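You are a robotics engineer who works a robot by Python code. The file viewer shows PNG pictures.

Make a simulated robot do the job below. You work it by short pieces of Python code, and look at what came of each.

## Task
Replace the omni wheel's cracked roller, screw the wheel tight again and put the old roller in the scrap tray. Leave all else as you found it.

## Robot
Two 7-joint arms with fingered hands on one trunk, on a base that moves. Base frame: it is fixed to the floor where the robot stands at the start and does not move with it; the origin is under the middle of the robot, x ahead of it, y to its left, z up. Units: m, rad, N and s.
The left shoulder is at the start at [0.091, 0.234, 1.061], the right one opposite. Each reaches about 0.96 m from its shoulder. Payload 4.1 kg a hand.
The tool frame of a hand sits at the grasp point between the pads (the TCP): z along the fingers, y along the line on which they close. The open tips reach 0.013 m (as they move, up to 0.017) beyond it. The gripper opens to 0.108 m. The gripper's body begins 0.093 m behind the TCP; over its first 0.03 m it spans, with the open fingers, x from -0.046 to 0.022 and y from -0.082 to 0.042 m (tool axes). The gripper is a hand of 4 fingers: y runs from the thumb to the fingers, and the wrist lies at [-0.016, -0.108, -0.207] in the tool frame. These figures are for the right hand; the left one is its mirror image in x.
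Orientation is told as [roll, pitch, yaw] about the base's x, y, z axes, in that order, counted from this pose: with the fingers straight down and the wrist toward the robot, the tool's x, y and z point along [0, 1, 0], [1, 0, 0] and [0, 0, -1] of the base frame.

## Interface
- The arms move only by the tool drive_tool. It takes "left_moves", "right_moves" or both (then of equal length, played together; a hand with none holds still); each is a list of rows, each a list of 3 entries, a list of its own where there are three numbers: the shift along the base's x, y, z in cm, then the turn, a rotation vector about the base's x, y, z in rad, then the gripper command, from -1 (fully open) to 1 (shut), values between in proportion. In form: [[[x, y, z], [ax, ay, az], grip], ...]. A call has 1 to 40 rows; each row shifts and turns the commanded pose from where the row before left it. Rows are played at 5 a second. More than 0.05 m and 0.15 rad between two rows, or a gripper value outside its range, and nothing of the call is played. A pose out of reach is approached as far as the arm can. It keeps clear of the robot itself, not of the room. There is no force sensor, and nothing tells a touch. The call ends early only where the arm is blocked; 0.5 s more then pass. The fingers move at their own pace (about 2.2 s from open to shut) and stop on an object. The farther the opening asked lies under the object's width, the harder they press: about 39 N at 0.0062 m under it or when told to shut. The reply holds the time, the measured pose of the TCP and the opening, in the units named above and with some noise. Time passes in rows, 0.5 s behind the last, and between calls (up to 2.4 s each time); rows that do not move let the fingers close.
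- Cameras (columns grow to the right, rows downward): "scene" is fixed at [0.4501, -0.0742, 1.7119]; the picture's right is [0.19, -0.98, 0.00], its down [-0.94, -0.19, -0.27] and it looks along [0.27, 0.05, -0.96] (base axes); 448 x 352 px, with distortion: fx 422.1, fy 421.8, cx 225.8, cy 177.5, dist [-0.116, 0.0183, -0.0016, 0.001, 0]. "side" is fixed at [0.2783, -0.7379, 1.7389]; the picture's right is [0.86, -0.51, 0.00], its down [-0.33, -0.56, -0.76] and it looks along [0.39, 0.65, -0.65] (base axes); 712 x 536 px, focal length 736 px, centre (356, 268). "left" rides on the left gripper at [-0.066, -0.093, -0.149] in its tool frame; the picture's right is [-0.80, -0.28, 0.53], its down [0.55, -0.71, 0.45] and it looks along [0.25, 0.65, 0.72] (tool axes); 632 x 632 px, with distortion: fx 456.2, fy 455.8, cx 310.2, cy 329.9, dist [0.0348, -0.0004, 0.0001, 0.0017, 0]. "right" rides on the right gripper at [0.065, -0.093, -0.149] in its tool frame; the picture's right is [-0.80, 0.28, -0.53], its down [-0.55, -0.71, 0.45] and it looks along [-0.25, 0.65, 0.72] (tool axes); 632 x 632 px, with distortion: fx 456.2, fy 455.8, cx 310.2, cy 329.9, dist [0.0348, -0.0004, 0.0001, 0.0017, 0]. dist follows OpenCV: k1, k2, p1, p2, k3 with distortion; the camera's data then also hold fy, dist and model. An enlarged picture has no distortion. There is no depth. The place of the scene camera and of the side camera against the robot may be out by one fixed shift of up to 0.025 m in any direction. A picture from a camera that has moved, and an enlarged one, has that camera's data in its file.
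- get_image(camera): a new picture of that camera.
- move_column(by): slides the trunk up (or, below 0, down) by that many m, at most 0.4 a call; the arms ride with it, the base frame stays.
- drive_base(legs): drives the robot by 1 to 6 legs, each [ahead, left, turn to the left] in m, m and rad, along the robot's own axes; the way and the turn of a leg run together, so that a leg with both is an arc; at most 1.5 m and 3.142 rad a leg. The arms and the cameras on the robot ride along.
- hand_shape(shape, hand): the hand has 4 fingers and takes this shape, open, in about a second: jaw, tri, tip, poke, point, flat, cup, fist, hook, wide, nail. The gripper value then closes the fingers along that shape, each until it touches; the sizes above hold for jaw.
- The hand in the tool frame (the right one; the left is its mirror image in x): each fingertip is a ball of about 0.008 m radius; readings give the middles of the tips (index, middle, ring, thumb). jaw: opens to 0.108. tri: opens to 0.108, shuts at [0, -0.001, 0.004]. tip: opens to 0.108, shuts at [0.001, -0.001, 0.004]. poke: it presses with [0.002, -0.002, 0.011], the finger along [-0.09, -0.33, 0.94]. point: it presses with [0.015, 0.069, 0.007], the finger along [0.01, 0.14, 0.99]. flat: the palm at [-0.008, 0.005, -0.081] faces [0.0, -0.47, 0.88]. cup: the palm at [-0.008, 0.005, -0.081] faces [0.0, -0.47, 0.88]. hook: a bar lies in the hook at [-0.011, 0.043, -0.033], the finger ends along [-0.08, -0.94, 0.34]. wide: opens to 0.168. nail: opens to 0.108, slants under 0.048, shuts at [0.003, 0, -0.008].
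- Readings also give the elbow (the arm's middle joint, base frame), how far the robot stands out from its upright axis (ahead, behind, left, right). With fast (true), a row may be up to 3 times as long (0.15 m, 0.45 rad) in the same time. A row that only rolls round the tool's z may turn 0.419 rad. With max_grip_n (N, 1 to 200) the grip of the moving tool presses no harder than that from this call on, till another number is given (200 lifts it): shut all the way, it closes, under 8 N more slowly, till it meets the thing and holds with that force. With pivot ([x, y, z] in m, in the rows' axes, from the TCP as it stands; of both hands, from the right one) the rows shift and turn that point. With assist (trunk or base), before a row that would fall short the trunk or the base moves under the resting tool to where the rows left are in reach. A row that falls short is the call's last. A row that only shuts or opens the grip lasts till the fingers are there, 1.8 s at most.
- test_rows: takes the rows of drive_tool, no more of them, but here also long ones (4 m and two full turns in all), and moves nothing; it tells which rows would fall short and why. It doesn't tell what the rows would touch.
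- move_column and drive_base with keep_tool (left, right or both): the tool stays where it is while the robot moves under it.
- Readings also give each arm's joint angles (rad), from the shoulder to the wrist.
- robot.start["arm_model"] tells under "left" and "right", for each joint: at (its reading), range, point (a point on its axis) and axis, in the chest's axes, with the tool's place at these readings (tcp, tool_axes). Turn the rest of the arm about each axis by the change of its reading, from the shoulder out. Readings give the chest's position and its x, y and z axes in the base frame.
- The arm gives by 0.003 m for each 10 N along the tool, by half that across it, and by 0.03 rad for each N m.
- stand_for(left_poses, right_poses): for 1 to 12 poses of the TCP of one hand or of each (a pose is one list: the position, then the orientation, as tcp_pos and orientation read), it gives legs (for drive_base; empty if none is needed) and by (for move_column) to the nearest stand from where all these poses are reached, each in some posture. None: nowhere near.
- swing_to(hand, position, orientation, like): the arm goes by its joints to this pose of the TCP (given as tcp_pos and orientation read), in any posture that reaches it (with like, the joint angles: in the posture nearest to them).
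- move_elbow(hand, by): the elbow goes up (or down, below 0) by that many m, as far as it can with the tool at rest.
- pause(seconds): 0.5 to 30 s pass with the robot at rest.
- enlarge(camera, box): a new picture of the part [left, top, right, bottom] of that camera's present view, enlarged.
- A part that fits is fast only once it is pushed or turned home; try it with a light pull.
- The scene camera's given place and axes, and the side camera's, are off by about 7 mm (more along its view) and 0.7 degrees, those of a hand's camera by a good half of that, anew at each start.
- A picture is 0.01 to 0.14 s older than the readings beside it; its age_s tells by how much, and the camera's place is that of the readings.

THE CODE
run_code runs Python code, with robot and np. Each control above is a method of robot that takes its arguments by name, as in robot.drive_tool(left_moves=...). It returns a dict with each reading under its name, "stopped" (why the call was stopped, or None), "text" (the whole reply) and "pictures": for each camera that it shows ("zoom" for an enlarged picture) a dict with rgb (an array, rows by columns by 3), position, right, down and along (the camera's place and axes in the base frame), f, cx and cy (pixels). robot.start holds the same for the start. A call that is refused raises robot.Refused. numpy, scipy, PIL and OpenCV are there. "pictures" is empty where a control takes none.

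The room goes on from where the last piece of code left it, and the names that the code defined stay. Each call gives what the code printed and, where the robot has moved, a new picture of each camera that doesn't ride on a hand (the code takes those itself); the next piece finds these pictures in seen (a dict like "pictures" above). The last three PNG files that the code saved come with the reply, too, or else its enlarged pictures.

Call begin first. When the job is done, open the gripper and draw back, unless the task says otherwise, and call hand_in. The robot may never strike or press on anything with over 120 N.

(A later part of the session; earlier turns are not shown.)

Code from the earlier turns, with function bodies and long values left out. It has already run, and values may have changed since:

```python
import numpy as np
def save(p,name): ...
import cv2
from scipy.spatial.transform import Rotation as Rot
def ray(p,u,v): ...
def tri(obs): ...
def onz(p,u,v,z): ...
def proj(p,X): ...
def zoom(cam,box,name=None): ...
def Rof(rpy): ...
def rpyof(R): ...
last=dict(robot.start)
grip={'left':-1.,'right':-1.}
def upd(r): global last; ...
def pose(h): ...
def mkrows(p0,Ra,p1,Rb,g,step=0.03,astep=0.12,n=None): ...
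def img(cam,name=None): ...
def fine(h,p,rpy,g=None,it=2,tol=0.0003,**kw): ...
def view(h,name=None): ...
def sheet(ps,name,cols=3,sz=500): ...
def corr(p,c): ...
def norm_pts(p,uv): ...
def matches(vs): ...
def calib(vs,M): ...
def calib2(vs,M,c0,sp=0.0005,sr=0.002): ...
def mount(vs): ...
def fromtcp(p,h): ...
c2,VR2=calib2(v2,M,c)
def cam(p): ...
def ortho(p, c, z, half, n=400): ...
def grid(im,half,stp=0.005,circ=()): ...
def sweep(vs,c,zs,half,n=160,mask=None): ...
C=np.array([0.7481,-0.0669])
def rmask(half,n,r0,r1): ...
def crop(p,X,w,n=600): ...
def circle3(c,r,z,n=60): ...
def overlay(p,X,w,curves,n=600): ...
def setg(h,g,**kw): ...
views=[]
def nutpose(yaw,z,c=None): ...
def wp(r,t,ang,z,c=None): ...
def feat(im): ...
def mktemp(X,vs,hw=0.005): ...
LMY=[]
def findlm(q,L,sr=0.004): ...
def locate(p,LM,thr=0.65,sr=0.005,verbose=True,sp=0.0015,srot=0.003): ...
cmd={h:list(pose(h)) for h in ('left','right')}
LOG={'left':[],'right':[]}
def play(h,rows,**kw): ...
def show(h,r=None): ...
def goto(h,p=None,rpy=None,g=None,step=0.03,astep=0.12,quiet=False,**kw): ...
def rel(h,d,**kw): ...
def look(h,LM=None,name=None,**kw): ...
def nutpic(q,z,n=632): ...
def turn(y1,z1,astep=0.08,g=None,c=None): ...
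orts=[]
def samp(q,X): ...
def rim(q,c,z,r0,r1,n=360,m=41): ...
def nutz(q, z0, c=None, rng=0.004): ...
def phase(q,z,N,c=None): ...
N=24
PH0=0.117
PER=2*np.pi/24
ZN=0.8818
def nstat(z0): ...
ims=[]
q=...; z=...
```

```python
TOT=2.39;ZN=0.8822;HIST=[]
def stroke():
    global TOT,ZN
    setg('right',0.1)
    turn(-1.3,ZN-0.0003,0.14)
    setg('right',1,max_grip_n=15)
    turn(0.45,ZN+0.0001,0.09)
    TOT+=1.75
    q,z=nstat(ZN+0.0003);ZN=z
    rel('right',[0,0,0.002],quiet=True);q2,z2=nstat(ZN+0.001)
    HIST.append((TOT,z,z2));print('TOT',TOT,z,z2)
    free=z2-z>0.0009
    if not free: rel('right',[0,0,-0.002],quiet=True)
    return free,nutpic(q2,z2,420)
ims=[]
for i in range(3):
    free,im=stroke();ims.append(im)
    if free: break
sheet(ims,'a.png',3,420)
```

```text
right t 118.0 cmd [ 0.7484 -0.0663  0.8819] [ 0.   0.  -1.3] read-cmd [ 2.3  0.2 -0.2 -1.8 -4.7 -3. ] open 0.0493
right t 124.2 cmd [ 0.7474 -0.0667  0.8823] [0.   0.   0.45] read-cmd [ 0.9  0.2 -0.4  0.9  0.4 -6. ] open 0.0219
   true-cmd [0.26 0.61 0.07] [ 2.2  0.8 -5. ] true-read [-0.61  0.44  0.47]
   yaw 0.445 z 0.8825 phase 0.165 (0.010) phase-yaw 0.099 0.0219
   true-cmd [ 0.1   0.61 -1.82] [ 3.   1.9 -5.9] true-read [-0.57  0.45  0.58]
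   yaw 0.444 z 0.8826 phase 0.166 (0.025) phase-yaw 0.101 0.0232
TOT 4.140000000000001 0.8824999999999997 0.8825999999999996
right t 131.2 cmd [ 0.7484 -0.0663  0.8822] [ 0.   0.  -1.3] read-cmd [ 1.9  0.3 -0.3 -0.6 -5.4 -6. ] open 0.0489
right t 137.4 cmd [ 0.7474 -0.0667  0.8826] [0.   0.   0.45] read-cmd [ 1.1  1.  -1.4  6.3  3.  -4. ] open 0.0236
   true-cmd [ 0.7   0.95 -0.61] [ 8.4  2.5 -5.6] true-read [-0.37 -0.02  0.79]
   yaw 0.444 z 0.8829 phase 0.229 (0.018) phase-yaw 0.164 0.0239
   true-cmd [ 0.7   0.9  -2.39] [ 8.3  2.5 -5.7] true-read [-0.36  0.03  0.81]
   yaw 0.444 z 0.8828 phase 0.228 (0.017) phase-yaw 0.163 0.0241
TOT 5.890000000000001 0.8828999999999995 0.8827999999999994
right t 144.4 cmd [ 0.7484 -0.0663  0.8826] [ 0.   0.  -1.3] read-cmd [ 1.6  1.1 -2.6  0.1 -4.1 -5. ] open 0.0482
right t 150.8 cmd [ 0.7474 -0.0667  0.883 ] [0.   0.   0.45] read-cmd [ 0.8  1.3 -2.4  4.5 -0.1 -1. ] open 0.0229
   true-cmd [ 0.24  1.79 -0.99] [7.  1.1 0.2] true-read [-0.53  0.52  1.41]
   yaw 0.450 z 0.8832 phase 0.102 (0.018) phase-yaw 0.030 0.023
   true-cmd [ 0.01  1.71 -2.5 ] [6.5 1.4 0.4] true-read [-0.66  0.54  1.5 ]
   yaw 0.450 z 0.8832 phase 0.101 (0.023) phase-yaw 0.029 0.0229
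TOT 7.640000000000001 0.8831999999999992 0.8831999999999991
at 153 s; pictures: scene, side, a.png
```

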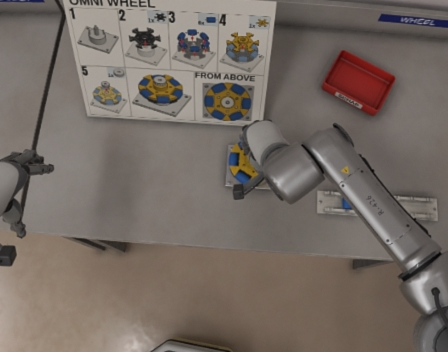

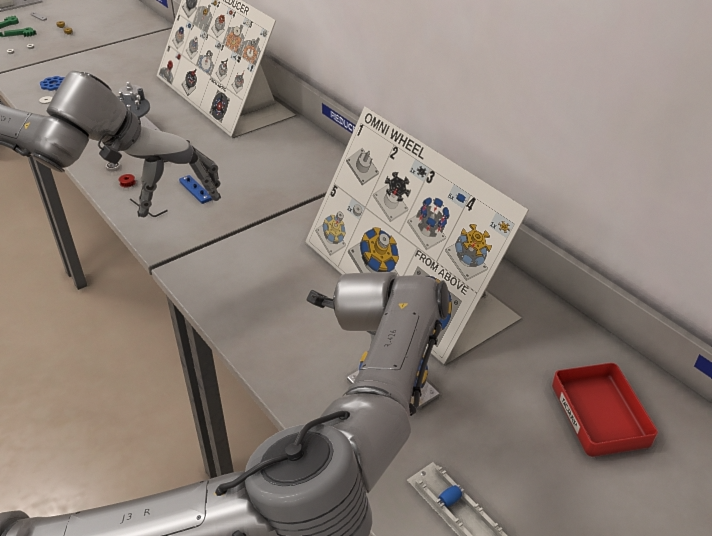

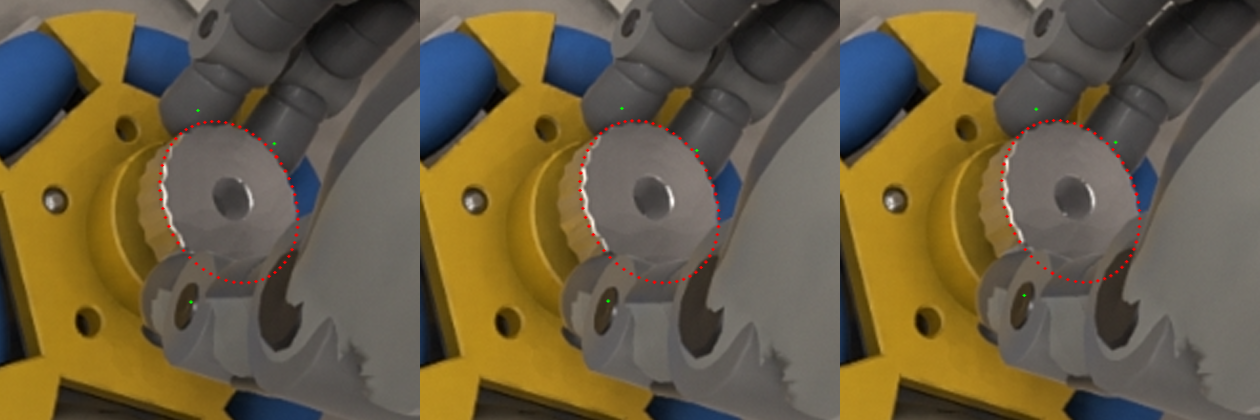

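```python
def rebase(h,LM=None,k=1.0):
    q=look(h,LM);cmd[h][0]=cmd[h][0]+k*(q['tcp'][0]-cmd[h][0]);return q
def stroke():
    global TOT,ZN
    setg('right',0.1)
    turn(-0.45,ZN-0.0003,0.14);rebase('right',k=0.8)
    turn(-1.3,ZN-0.0003,0.14)
    setg('right',1,max_grip_n=15)
    turn(0.45,ZN+0.0001,0.09)
    TOT+=1.75
    q,z=nstat(ZN+0.0003);ZN=z
    rel('right',[0,0,0.002],quiet=True);q2,z2=nstat(ZN+0.001)
    HIST.append((TOT,z,z2));print('TOT',TOT,z,z2)
    free=z2-z>0.0007
    if not free: rel('right',[0,0,-0.002],quiet=True)
    return free,nutpic(q2,z2,420)
ims=[]
for i in range(4):
    free,im=stroke();ims.append(im)
    if free: break
sheet(ims,'a.png',2,420)
```

```text
right t 156.5 cmd [ 0.7479 -0.0662  0.8829] [ 0.    0.   -0.45] read-cmd [ 0.2  2.1 -0.7  4.5 -4.4 -5. ] open 0.0484
   true-cmd [ 0.05  0.76 -1.27] [ 1.2 -4.3 -2.5] true-read [-0.58 -1.38  1.03]
right t 158.9 cmd [ 0.7484 -0.0663  0.8829] [ 0.   0.  -1.3] read-cmd [ 2.1  0.9 -0.8 -4.  -4.2 -7. ] open 0.0486
right t 164.9 cmd [ 0.7474 -0.0667  0.8833] [0.   0.   0.45] read-cmd [ 1.2 -0.  -0.4  1.4  4.  -9. ] open 0.024
   true-cmd [0.86 0.38 0.04] [  3.6   2.  -11.6] true-read [-0.21  0.61  0.34]
   yaw 0.438 z 0.8835 phase 0.021 (0.011) phase-yaw 0.223 0.0232
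   true-cmd [ 1.05  0.3  -1.36] [  3.    3.6 -11.7] true-read [-1.12 -0.06  0.94]
   yaw 0.438 z 0.8835 phase 0.261 (0.013) phase-yaw 0.201 0.0221
TOT 9.39 0.883499999999999 0.8834999999999988
right t 170.6 cmd [ 0.7479 -0.0662  0.8832] [ 0.    0.   -0.45] read-cmd [ 1.9  0.5  0.   3.6 -4.  -9. ] open 0.0477
   true-cmd [ 0.62  0.09 -0.24] [ 0.4 -3.  -4.7] true-read [-1.31 -0.34 -0.24]
right t 173.0 cmd [ 0.7484 -0.0663  0.8832] [ 0.   0.  -1.3] read-cmd [ -0.3   1.   -1.7  -4.6  -2.3 -11. ] open 0.0477
right t 179.1 cmd [ 0.7474 -0.0667  0.8836] [0.   0.   0.45] read-cmd [ 0.5 -0.2 -0.5  0.9 -1.8 -4. ] open 0.0218
   true-cmd [ 0.8  -0.38 -1.27] [ 3.5 -1.1 -6.3] true-read [ 0.34 -0.05 -0.67]
   yaw 0.444 z 0.8837 phase 0.158 (0.019) phase-yaw 0.093 0.0221
   true-cmd [ 0.68 -0.4  -2.74] [ 3.2 -0.2 -6.6] true-read [ 0.31 -0.07 -0.74]
   yaw 0.443 z 0.8838 phase 0.157 (0.021) phase-yaw 0.092 0.022
TOT 11.14 0.8836999999999987 0.8837999999999986
right t 185.1 cmd [ 0.7479 -0.0662  0.8834] [ 0.    0.   -0.45] read-cmd [ 0.7  1.2 -1.1  2.7 -5.8 -8. ] open 0.0485
   true-cmd [-0.42  0.45 -0.72] [ 2.3 -4.7 -4.7] true-read [1.04 0.31 0.48]
right t 187.3 cmd [ 0.7484 -0.0663  0.8834] [ 0.   0.  -1.3] read-cmd [  1.    0.5  -0.2   0.3  -1.  -12. ] open 0.0485
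right t 193.5 cmd [ 0.7474 -0.0667  0.8838] [0.   0.   0.45] read-cmd [  0.4   0.9  -0.4   1.8   0.9 -12. ] open 0.0239
   true-cmd [ 0.45  0.47 -0.85] [  5.1   2.6 -14.3] true-read [-0.12 -0.4  -0.25]
   yaw 0.436 z 0.8841 phase 0.193 (0.020) phase-yaw 0.136 0.0246
   true-cmd [ 0.35  0.38 -2.25] [  5.9   1.9 -14. ] true-read [-0.22 -0.39 -0.25]
   yaw 0.436 z 0.8842 phase 0.209 (0.026) phase-yaw 0.152 0.0243
TOT 12.89 0.8840999999999984 0.8841999999999983
right t 199.2 cmd [ 0.7479 -0.0662  0.8838] [ 0.    0.   -0.45] read-cmd [  0.6   1.7   0.6   0.   -6.7 -15. ] open 0.0484
   true-cmd [ 0.04  0.11 -0.02] [ -1.1  -5.5 -11.7] true-read [-0.5  -1.42 -0.62]
right t 201.5 cmd [ 0.7484 -0.0663  0.8838] [ 0.   0.  -1.3] read-cmd [  0.4   0.9   0.1  -1.1  -3.4 -14. ] open 0.0484
right t 207.9 cmd [ 0.7474 -0.0667  0.8842] [0.   0.   0.45] read-cmd [  0.5  -0.4  -1.2   5.8  -2.8 -11. ] open 0.0231
   true-cmd [ 0.24 -0.46 -0.38] [  6.8  -1.4 -12.7] true-read [-0.22 -0.02  0.82]
   yaw 0.437 z 0.8844 phase 0.199 (0.019) phase-yaw 0.141 0.023
   true-cmd [ 0.08 -0.26 -2.14] [  6.9   1.2 -12.5] true-read [-0.28 -0.12  0.86]
   yaw 0.437 z 0.8845 phase 0.203 (0.018) phase-yaw 0.144 0.024
TOT 14.64 0.8843999999999982 0.8844999999999981
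at 210 s; pictures: scene, side, a.png
```

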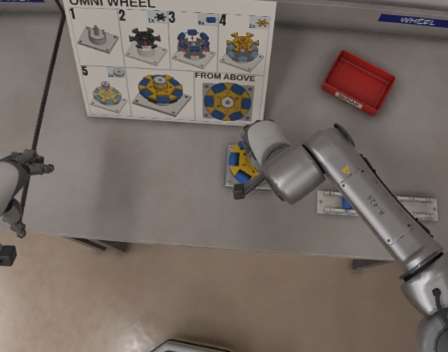

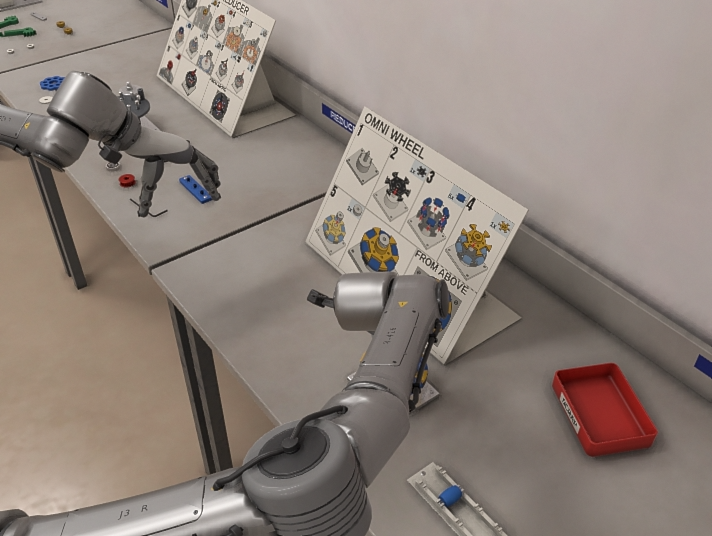

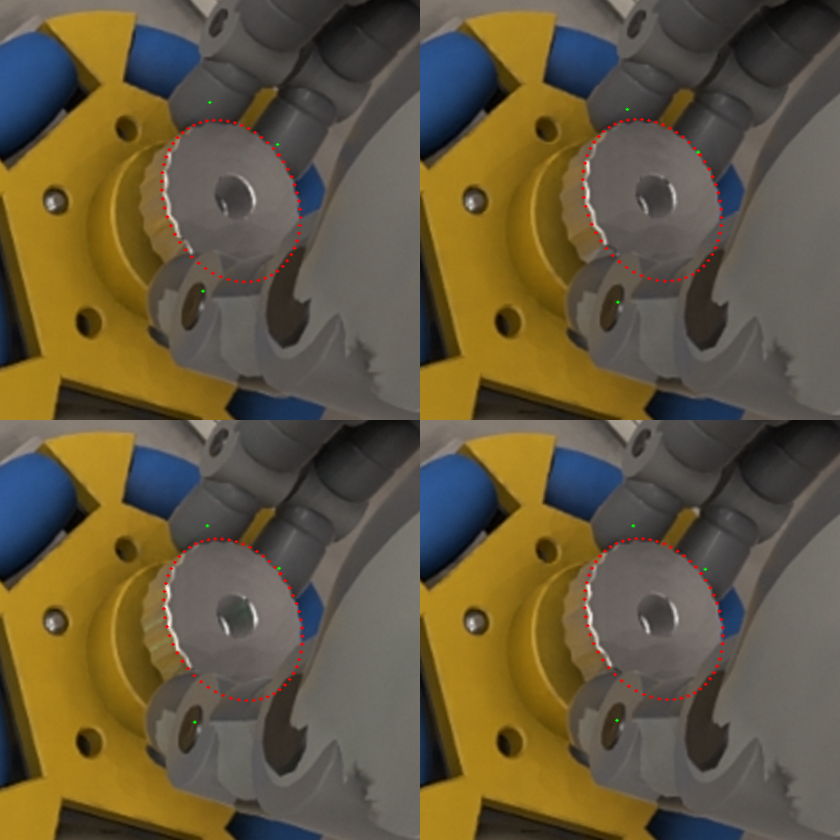

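```python
def rebase(h,LM=None,k=1.0,kr=0.6):
    q=look(h,LM);cmd[h][0]=cmd[h][0]+k*(q['tcp'][0]-cmd[h][0])
    rv=Rot.from_matrix(q['tcp'][1]@cmd[h][1].T).as_rotvec()
    cmd[h][1]=Rot.from_rotvec(rv*kr).as_matrix()@cmd[h][1]
    return q
import io,contextlib
def quiet(f,*a,**k):
    b=io.StringIO()
    with contextlib.redirect_stdout(b): r=f(*a,**k)
    t=b.getvalue()
    if 'STOPPED' in t or 'too few' in t: print(t)
    return r
ims=[]
for i in range(5):
    free,im=quiet(stroke);ims.append(im);print(np.round(HIST[-1],4),np.round(LOG['right'][-1]*1000,1))
    if free: break
sheet(ims,'a.png',3,420)
```

```text
[16.39    0.8847  0.8848] [ 0.2 -1.1 -1.4  0.9  2.7 -3. ]
[18.14    0.8851  0.8851] [-0.1 -0.2  0.   3.6 -0.5  3. ]
[19.89    0.8854  0.8854] [ 0.1  0.5  0.   4.1  3.1 -3. ]
[21.64    0.8858  0.8859] [ 1.1 -1.4 -0.7  3.2  7.1 -3. ]
[23.39    0.8862  0.8861] [ 0.2 -0.  -0.3  4.1  5.3  3. ]
at 282 s; pictures: scene, side, a.png
```

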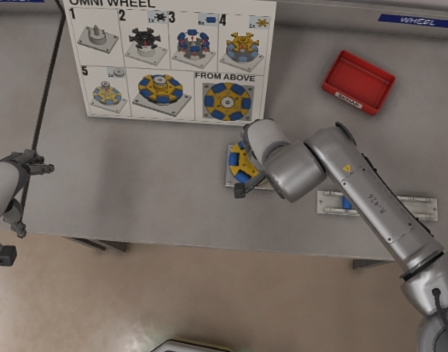

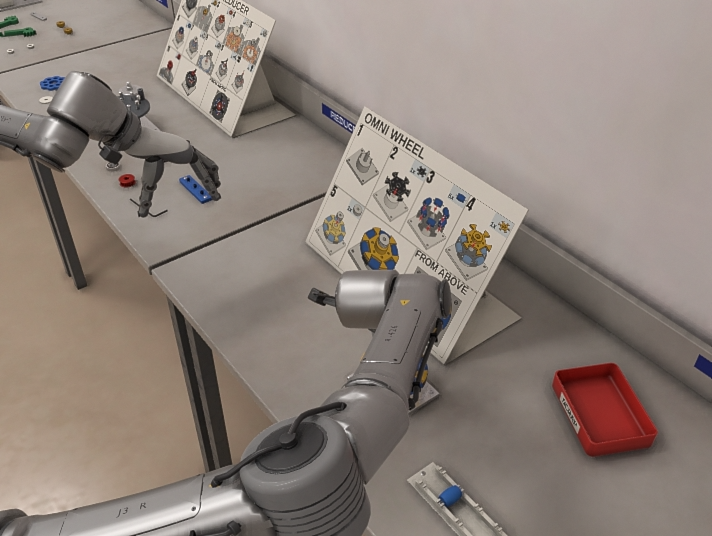

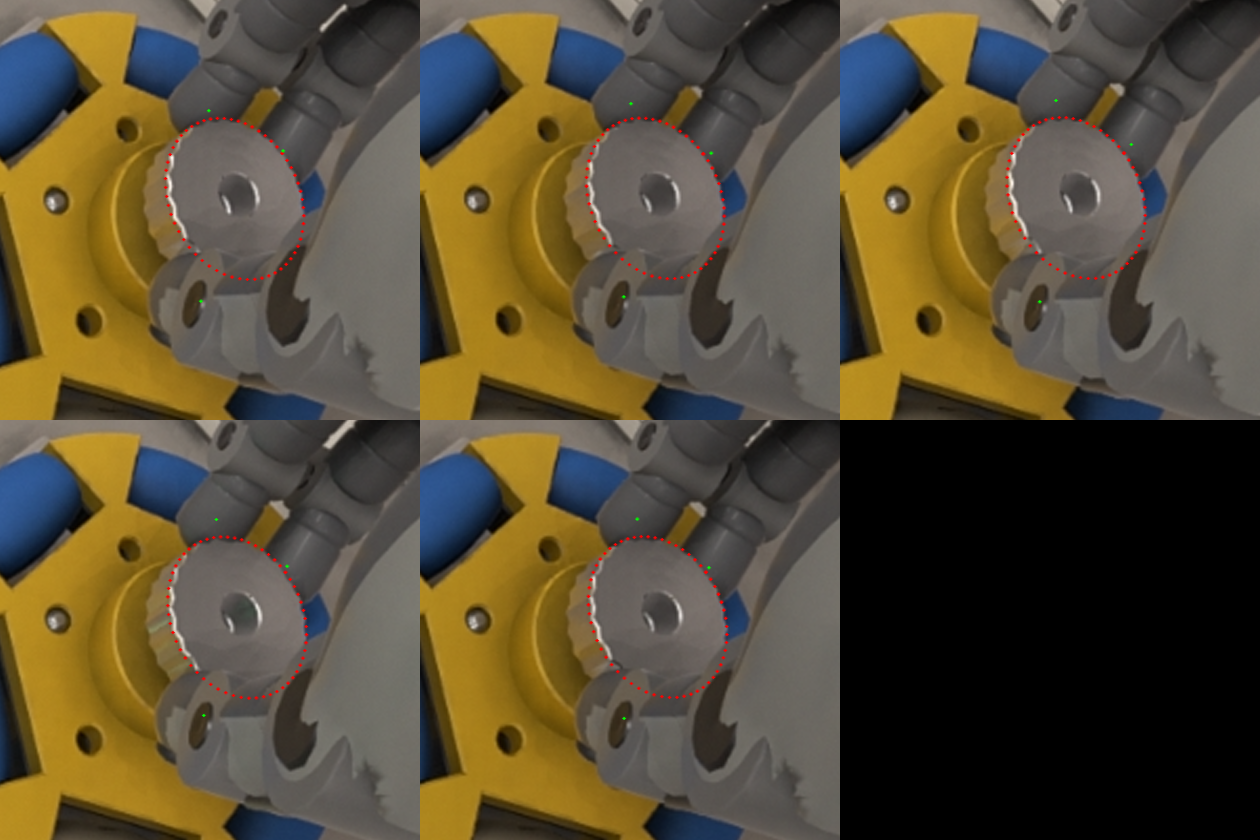

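```python
ims=[]
for i in range(4):
    free,im=quiet(stroke);ims.append(im);print(np.round(HIST[-1],4),np.round(LOG['right'][-1]*1000,1))
    if free or HIST[-1][1]-HIST[-2][1]<0.00012: break
sheet(ims,'a.png',2,420);print(free)
```

```text
[25.14    0.8865  0.8865] [ 1.   0.6 -0.8  3.5 -2.7 -7. ]
[26.89    0.8869  0.8883] [ 1.7 -0.5 -2.   0.9  2.7 -2. ]
True
at 310 s; pictures: scene, side, a.png
```

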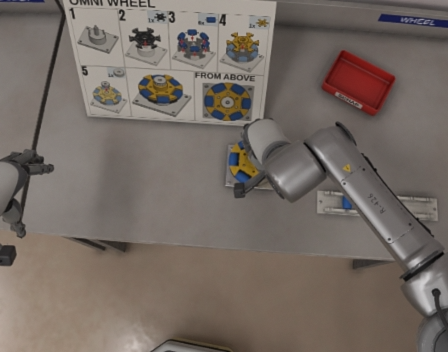

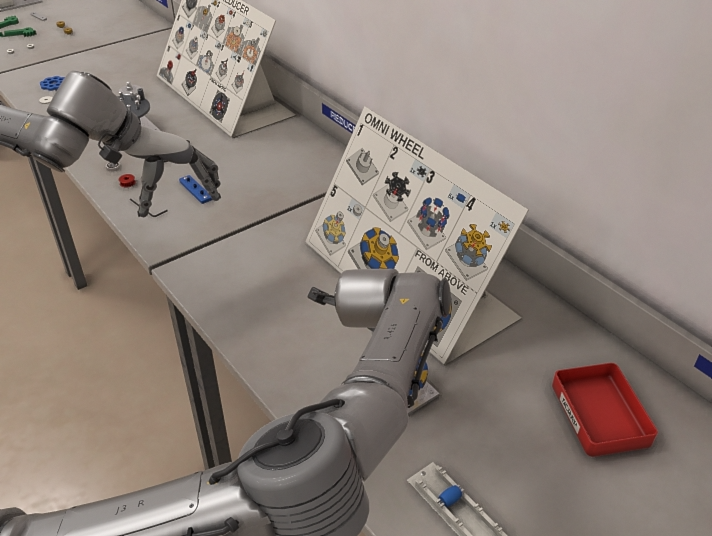

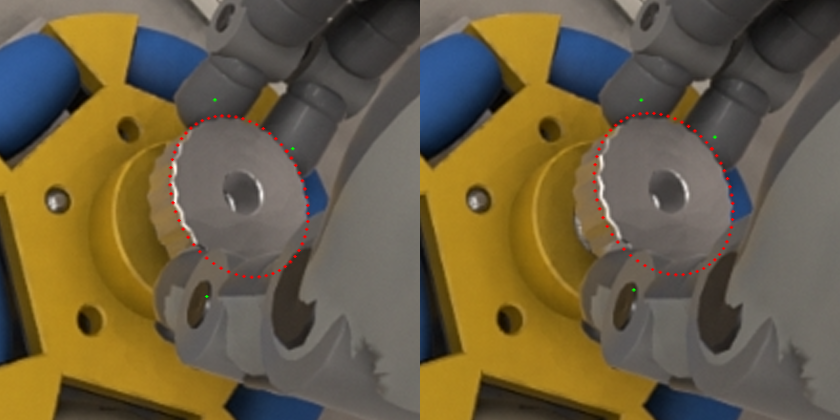

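```python
qfree=locate(views[-1],LMY)
NUT_IN_HAND=qfree['tcp'][1].T@(np.array([*C,0.8883])-qfree['tcp'][0]);print(NUT_IN_HAND)
ims=[]
for dz in (0.003,0.005,0.015):
    rel('right',[0,0,dz],step=0.003);q=look('right');ims.append(nutpic(q,q['tcp'][0][2]-NUT_IN_HAND[2],500))
goto('right',[0.71,-0.10,0.93],[0,0,0.1]);q=look('right');ims.append(q)
sheet(ims,'a.png',2,600);print(last['right_opening'])
```

```text
loc n 18 med px 0.30 true-read mm [-1.1526  0.1693  1.1285] mrad [ 0.8377 -0.0012  0.1744] true [ 0.7481 -0.0669  0.888 ] [0.0028 0.0016 0.4482]
[ 0.     -0.     -0.0003]
right t 311.2 cmd [ 0.7474 -0.0667  0.8916] [0.   0.   0.45] read-cmd [ 0.6 -0.7 -1.7 -0.9  1.8 -4. ] open 0.0251
   true-cmd [ 0.35 -0.29 -0.12] [ 0.3  1.4 -1.9] true-read [-0.21  0.25  1.58]
right t 312.6 cmd [ 0.7474 -0.0667  0.8966] [0.   0.   0.45] read-cmd [ 0.2 -0.7 -0.1 -0.9  1.8 -2. ] open 0.0259
   true-cmd [-0.34 -0.15 -0.69] [ 0.5  2.2 -1.8] true-read [-0.5   0.78 -0.59]
right t 314.8 cmd [ 0.7474 -0.0667  0.9116] [0.   0.   0.45] read-cmd [ 1.   0.7 -0.3 -0.9  1.8 -4. ] open 0.0254
   true-cmd [ 0.69  0.11 -0.41] [ 0.3  1.7 -1.7] true-read [-0.28 -0.55  0.29]
right t 316.5 cmd [ 0.71 -0.1   0.93] [0.  0.  0.1] read-cmd [-0.4  0.1 -2.2  3.2 -1.7 -2. ] open 0.0248
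   true-cmd [ 1.    0.72 -0.81] [-2.2  0.8 -2.5] true-read [1.1  0.52 1.49]
0.0247
at 317 s; pictures: scene, side, a.png
```

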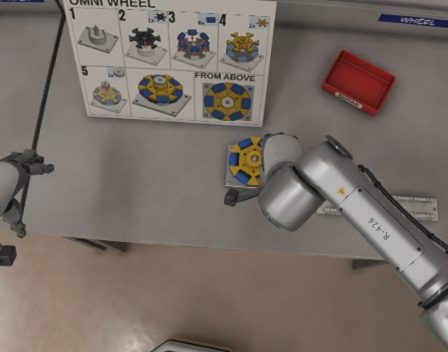

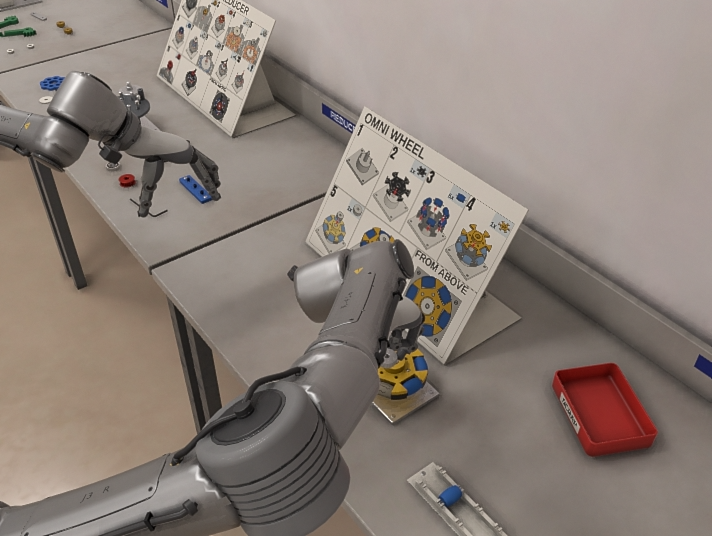

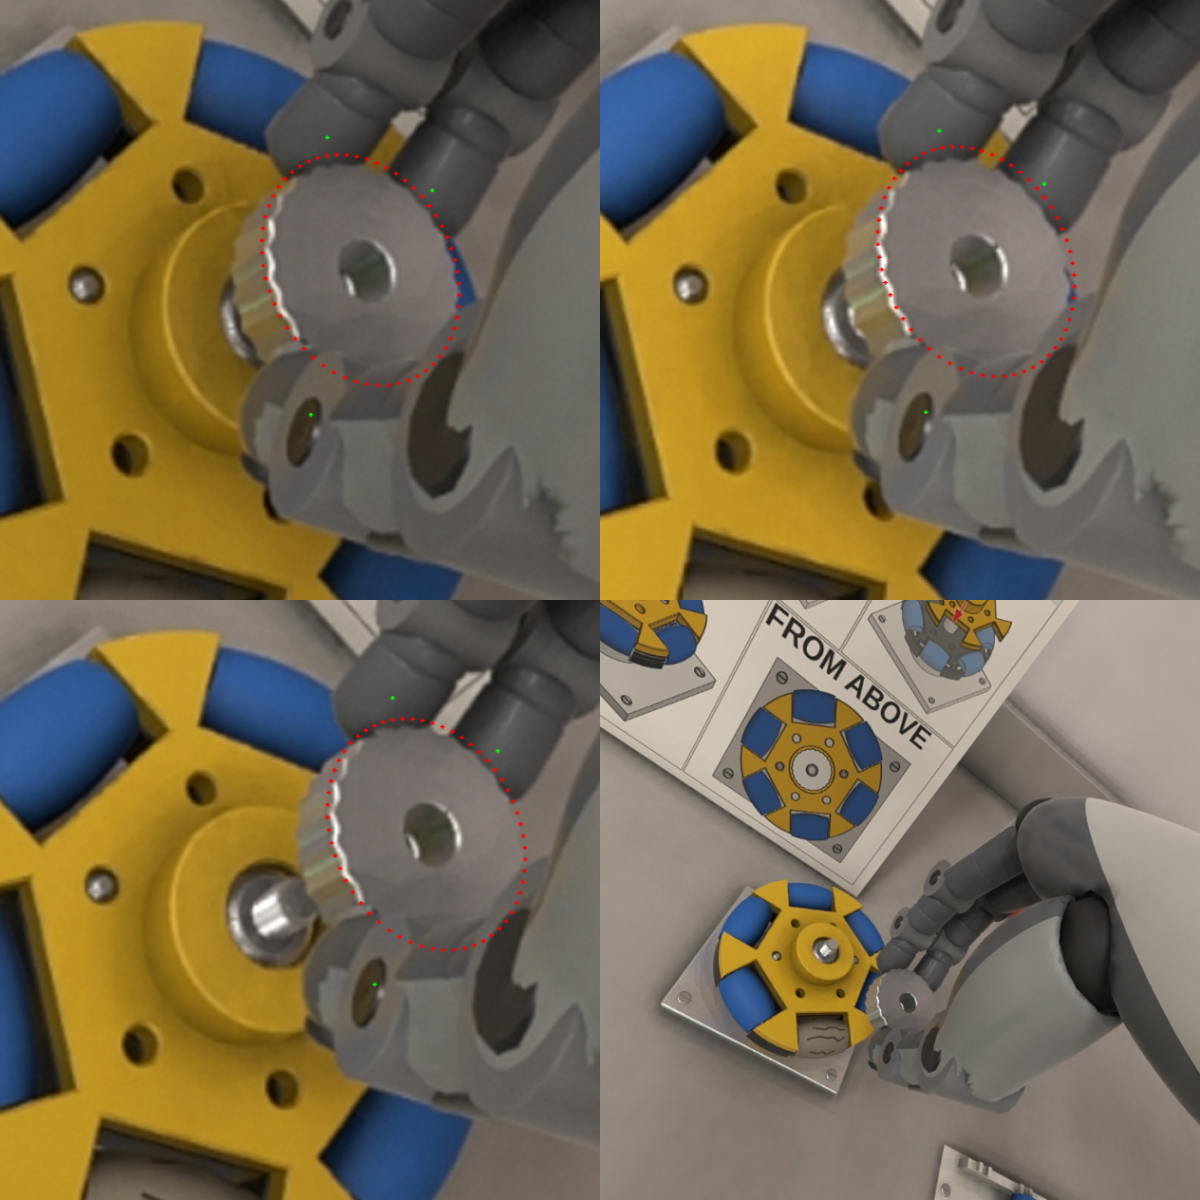

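```python
X=np.array([0.845,-0.07,0.80])
ims=[]
for i in (0,2,6,7,8,1):
    im,Mx=crop(VR2[i],X,100,400);ims.append(grid(im,0.05,0.0125));print(i,proj(VR2[i],X)[0])
sheet(ims,'a.png',3,400)
# base plate corner
ims=[]
for i in (5,6,8):
    bp=np.array([0.7131-0.009,-0.122-0.009,0.804]);im,Mx=crop(VR2[i],bp,100,400);ims.append(grid(im,0.05,0.0125));print(i,proj(VR2[i],bp)[0])
sheet(ims,'b.png',3,400)
goto('right',[0.77,-0.19,0.90],[0,0,0.45])
ql=zoom('side',[400,330,500,430],'c.png')
```

```text
0 [247.973  342.3543]
2 [141.3266 304.2621]
6 [265.1594 366.7046]
7 [223.5548 302.896 ]
8 [230.9415 262.1464]
1 [318.3951 407.3551]
5 [157.5025 615.4627]
6 [257.7751 558.0871]
8 [225.8953 448.0212]
right t 319.2 cmd [ 0.77 -0.19  0.9 ] [0.   0.   0.45] read-cmd [ -2.3   2.1  -0.5  -2.8  -5.8 -16. ] open 0.0246
at 319 s; pictures: scene, side, a.png, b.png, c.png
```

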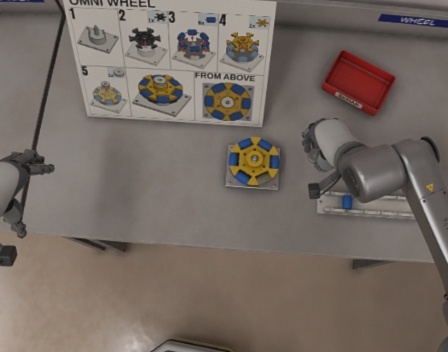

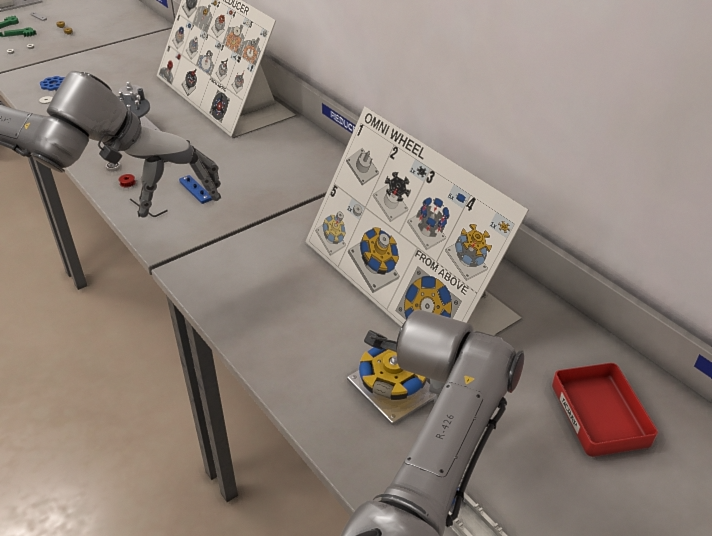

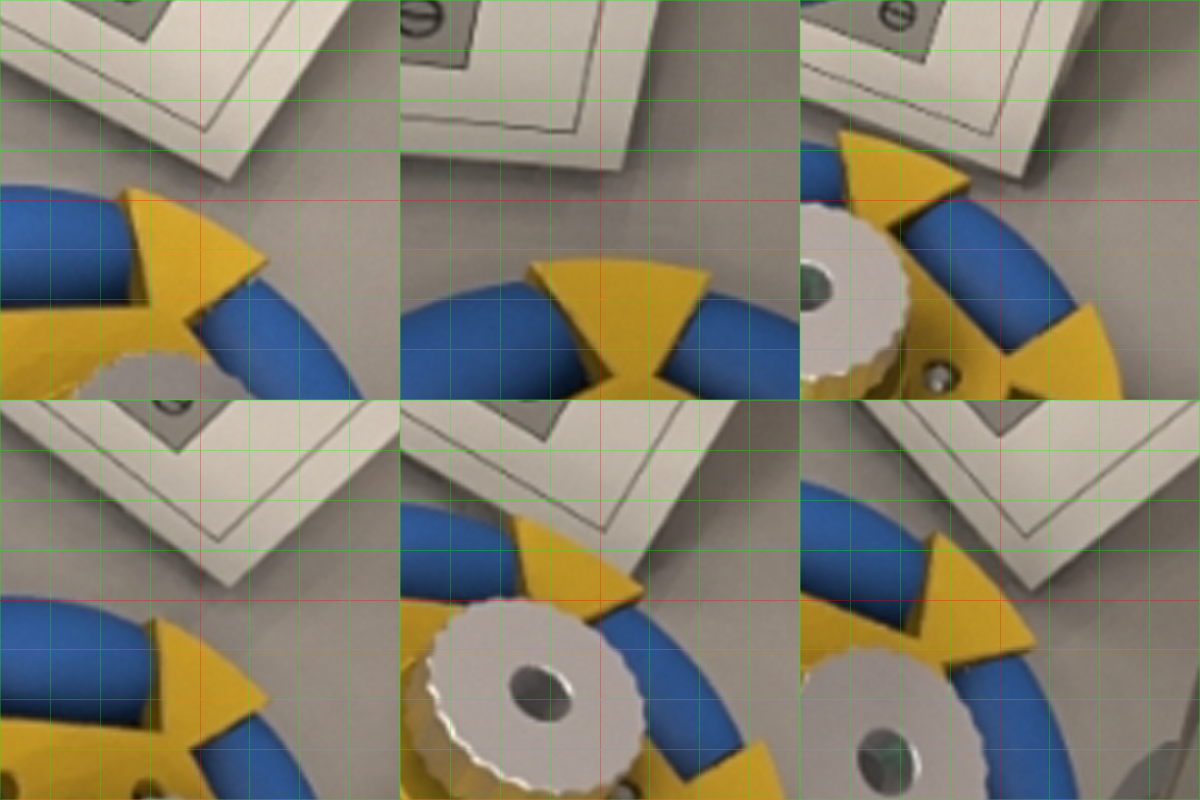

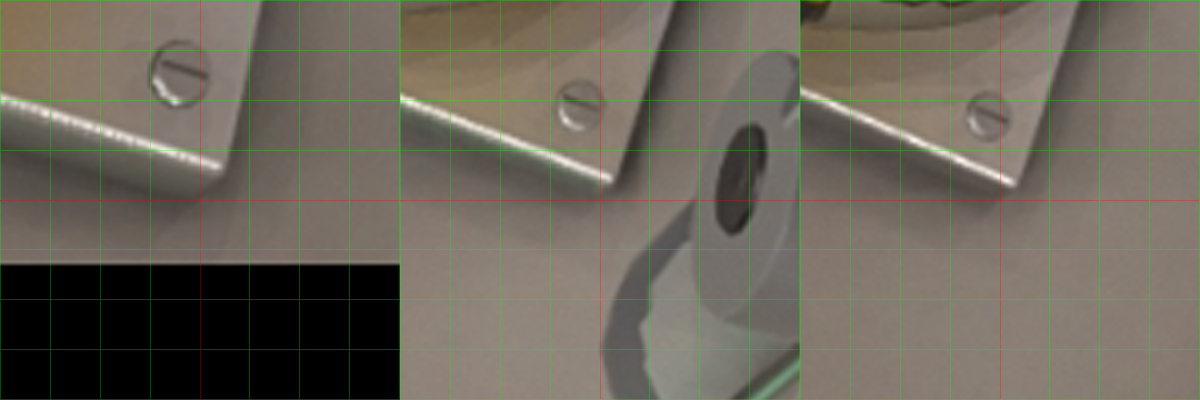

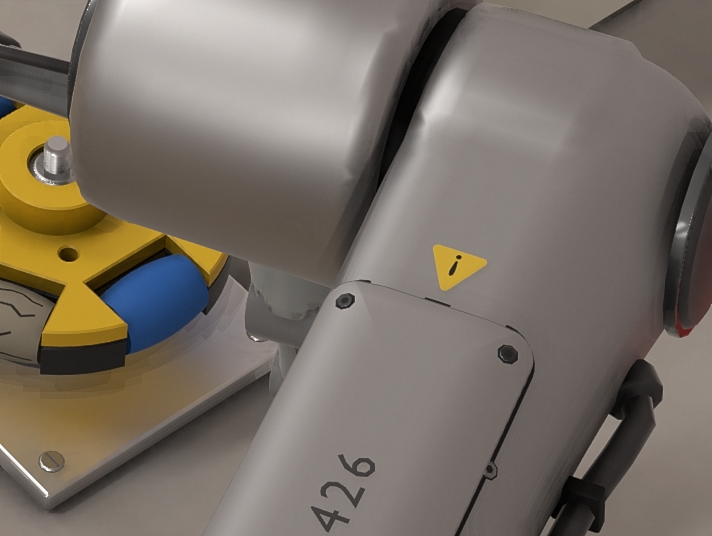

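```python
print(tri([(VR2[0],255.2,337.6),(VR2[2],146.6,296.8),(VR2[6],270.7,361.2),(VR2[7],231.05,299.6),(VR2[1],326.4,404.9)]))
top=tri([(VR2[5],157.5+(222-200)/4,615.46+(168-200)/4),(VR2[6],257.78+(612-600)/4,558.09+(179-200)/4),(VR2[8],225.9+(1015-1000)/4,448.02+(185-200)/4)]);print(top)
for z in (0.804,0.802,0.800,0.798): print(z,(proj(VR2[5],[top[0][0],top[0][1],z])[0]-[157.5,615.46])*4+200)
goto('right',[0.77,-0.19,0.90],[0,0,0.0]);q=look('right',name='a.png')
# nut in hand, from the left camera
goto('left',[0.62,0.05,0.93],[0,0,-0.6]);view('left','b.png');
```

```text
(array([ 0.8491, -0.0723,  0.8047]), [0.0001493065089854732, 0.00016676519326019618, 0.00011085759331166796, 9.314468048939347e-05, 0.00015241267558960183])
(array([ 0.7063, -0.1313,  0.8073]), [4.566401861718692e-05, 0.0001390118604810563, 0.00017930539122659343])
0.804 [208.6004 182.3708]
0.802 [200.3727 190.8738]
0.8 [192.1936 199.3281]
0.798 [184.0627 207.7341]
right t 320.5 cmd [ 0.77 -0.19  0.9 ] [ 0.  0. -0.] read-cmd [-0.2  1.4  0.1  3.   1.  -6. ] open 0.0242
   true-cmd [ 0.06  0.62 -0.02] [ 2.8  4.2 -0.7] true-read [ 0.06 -0.78 -0.12]
left t 323.6 cmd [0.62 0.05 0.93] [ 0.   0.  -0.6] read-cmd [-1.6 -1.3  1.9  6.6 -4.5  5. ] open 0.1076
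at 324 s; pictures: scene, side, a.png, b.png
```

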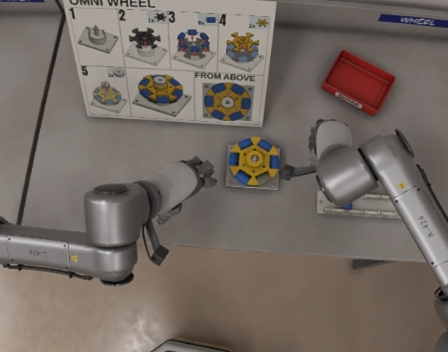

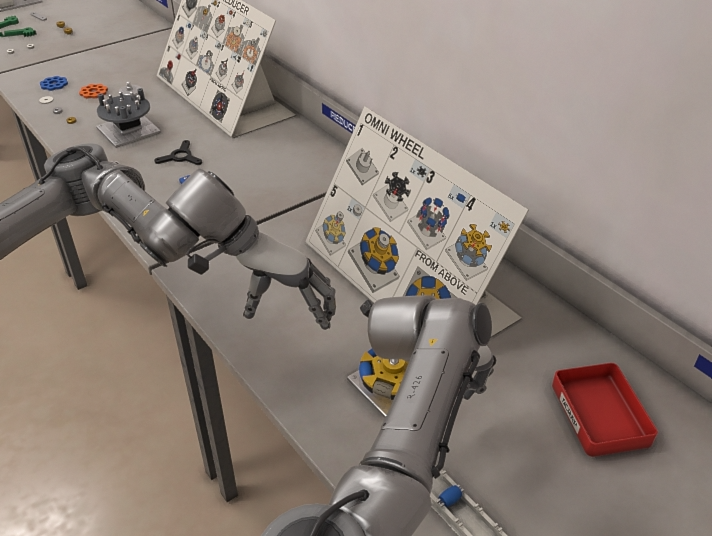

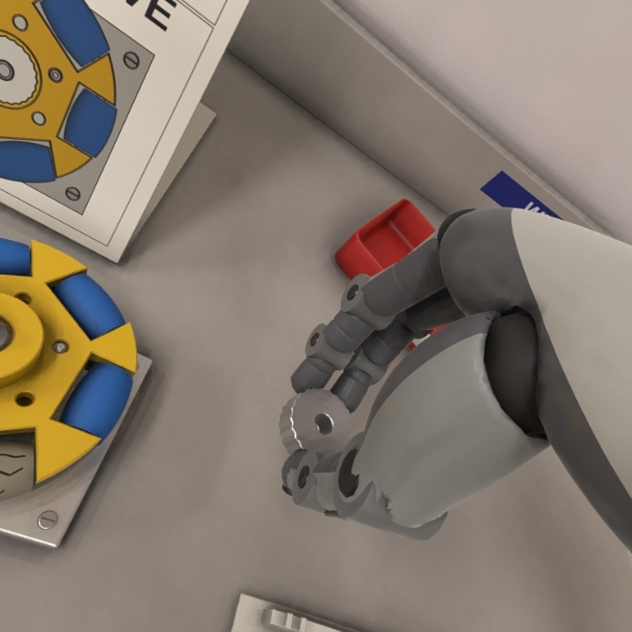

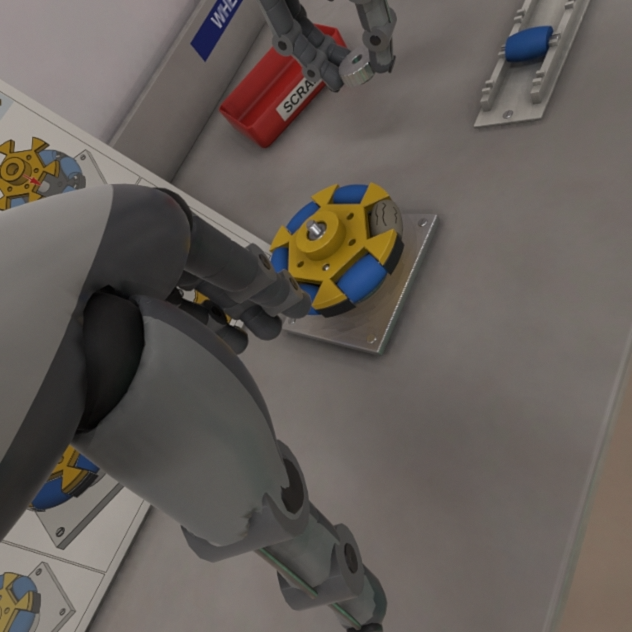

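```python
goto('right',[0.77,-0.19,1.0],[0,0,0.0])
goto('left',[0.62,0.05,0.93],[-0.45,-0.3,-0.6])
p=view('left','a.png');u,v=proj(p,cmd['right'][0])[0];print(u,v)
if 0<u<632 and 0<v<632: zoom('left',[max(0,u-55),max(0,v-55),u+55,v+55],'b.png')
```

```text
right t 326.1 cmd [ 0.77 -0.19  1.  ] [-0.  0.  0.] read-cmd [ 0.7 -1.1 -1.2  2.   3.  -2. ] open 0.0253
left t 328.4 cmd [0.62 0.05 0.93] [-0.45 -0.3  -0.6 ] read-cmd [-0.7 -2.7  1.5  1.5  3.8  9.7] open 0.1076
350.7717194627306 109.43814234409771
at 329 s; pictures: scene, side, a.png, b.png
```

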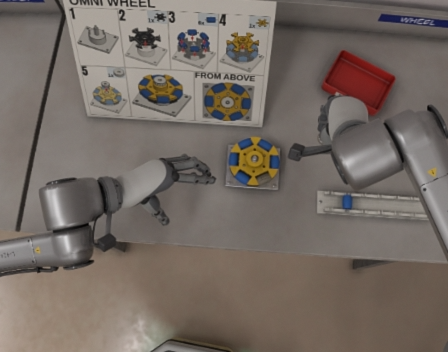

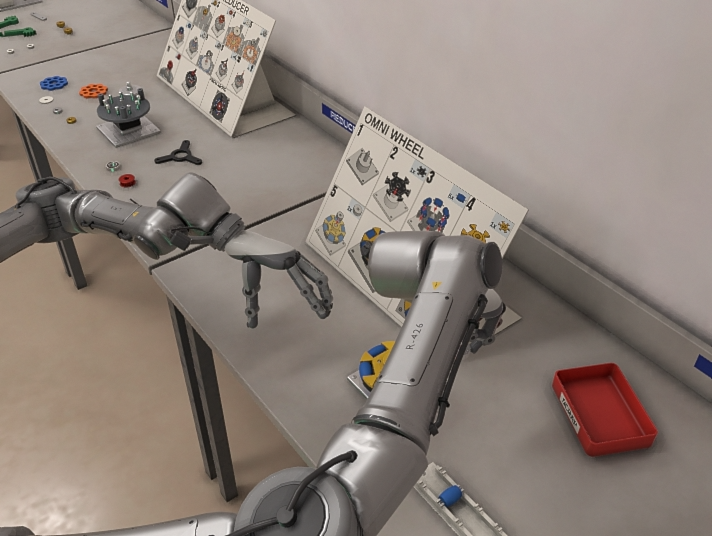

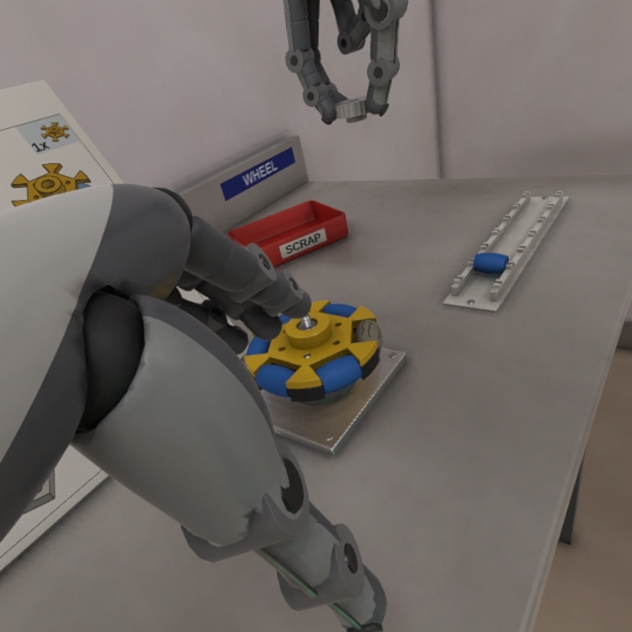

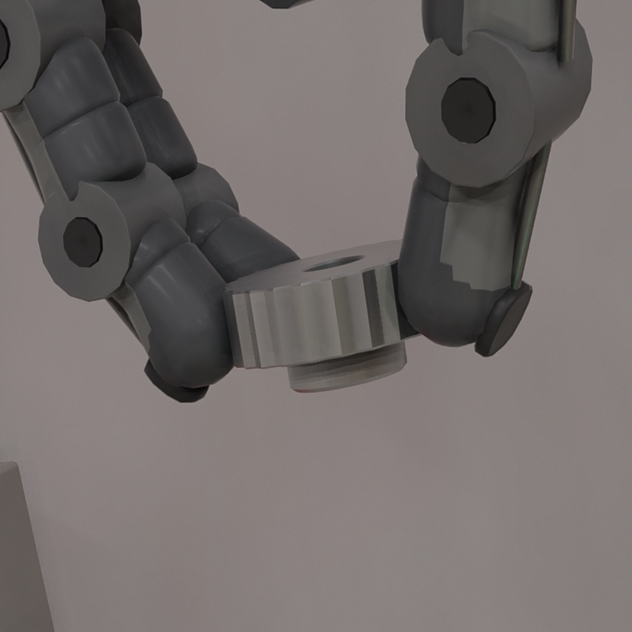

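```python
NP=np.array([0.765,-0.195])
goto('right',[*NP,0.84],[0,0,0])
goto('right',[*NP,0.818],step=0.006)
p=view('left');u,v=proj(p,cmd['right'][0])[0];zoom('left',[u-55,v-55,u+55,v+55],'a.png')
goto('right',[*NP,0.8150],step=0.001);a=view('right')
goto('right',[*NP,0.8138],step=0.001);b=view('right')
zoom('left',[u-55,v-55,u+55,v+55],'b.png')
sheet([crop(cam(x),x['tcp'][0],160)[0] for x in (a,b)],'c.png',2,600)
```

```text
right t 330.6 cmd [ 0.765 -0.195  0.84 ] [-0.  0.  0.] read-cmd [ 0.   0.7 -0.7  2.   4.  -2. ] open 0.0253
right t 331.9 cmd [ 0.765 -0.195  0.818] [-0.  0.  0.] read-cmd [ 0.6  0.2 -1.3  2.   4.  -2. ] open 0.0253
right t 333.7 cmd [ 0.765 -0.195  0.815] [-0.  0.  0.] read-cmd [-0.6 -1.1 -0.5  2.   3.  -2. ] open 0.0254
right t 335.1 cmd [ 0.765  -0.195   0.8138] [-0.  0.  0.] read-cmd [-1.3 -0.8 -0.   2.   3.  -2. ] open 0.0256
at 336 s; pictures: scene, side, a.png, b.png, c.png
```

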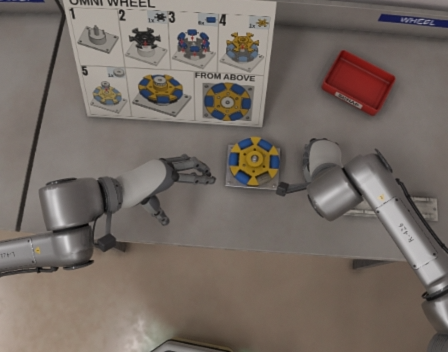

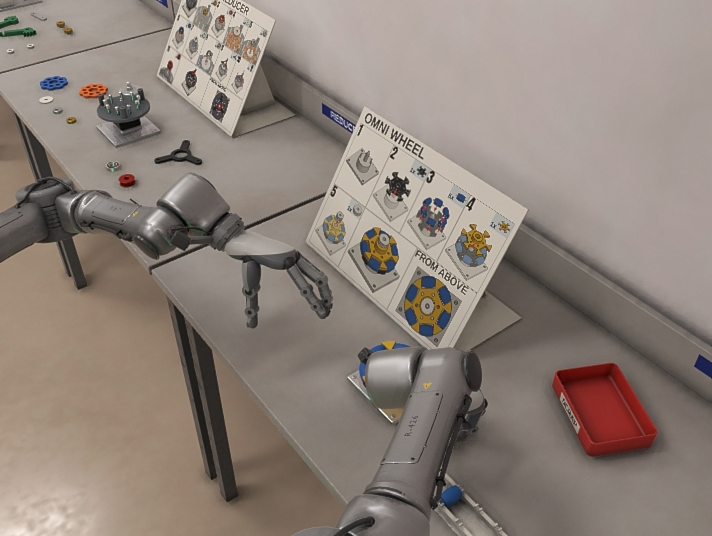

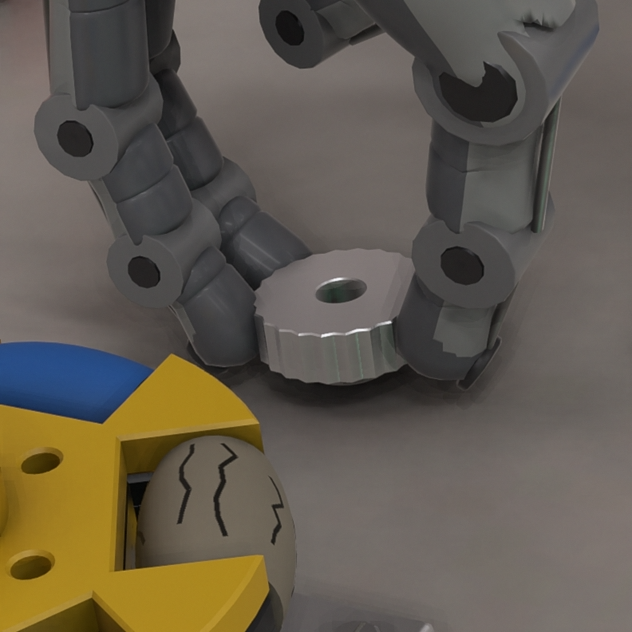

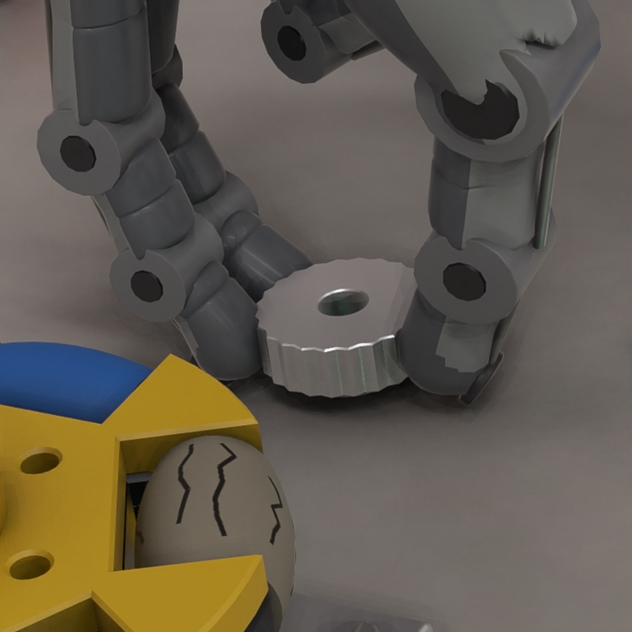

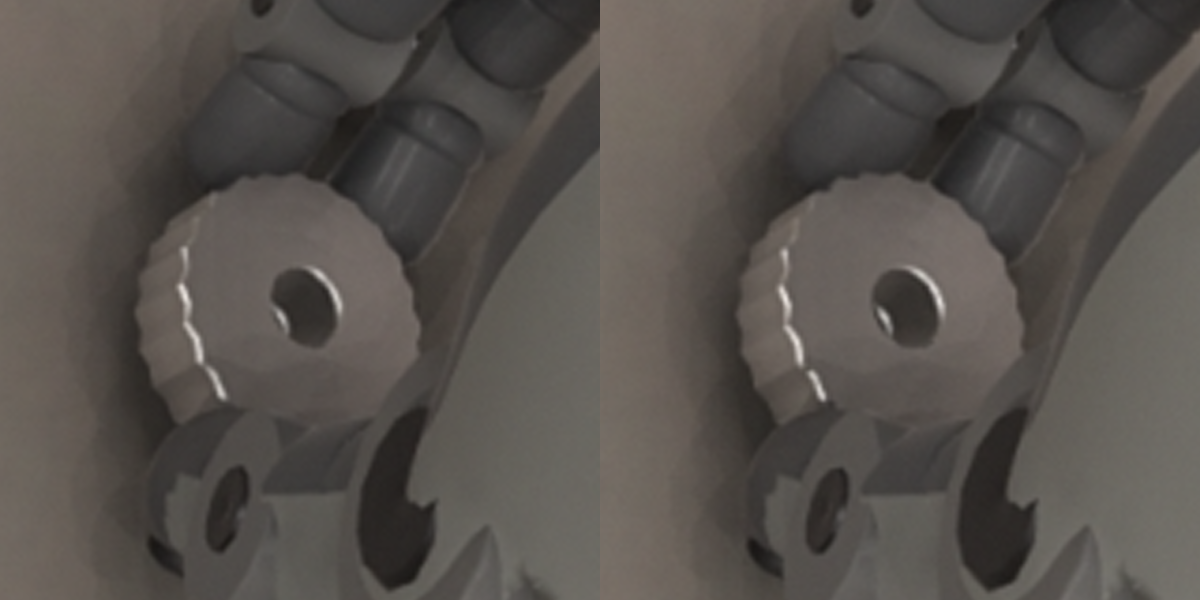

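```python
rel('right',[0,0,0.0004])
setg('right',0.1)
zoom('left',[u-55,v-55,u+55,v+55],'b.png')
rel('right',[0,0,0.04],step=0.01)
goto('right',[0.75,-0.19,0.90],[0,0,0.2]);q1=look('right',name='a.png')
```

```text
right t 336.3 cmd [ 0.765  -0.195   0.8142] [-0.  0.  0.] read-cmd [-1.3 -0.8 -0.3  2.   3.  -2. ] open 0.0257
right t 339.7 cmd [ 0.765  -0.195   0.8542] [-0.  0.  0.] read-cmd [-0.2  1.1 -1.6  2.   3.  -2. ] open 0.0475
right t 340.5 cmd [ 0.75 -0.19  0.9 ] [0.  0.  0.2] read-cmd [-1.8 -0.9  0.  -2.7 -1.6 -5. ] open 0.0475
   true-cmd [-1.47 -0.57  0.5 ] [-0.  -0.5 -5.5] true-read [0.33 0.53 0.9 ]
at 341 s; pictures: scene, side, b.png, a.png
```

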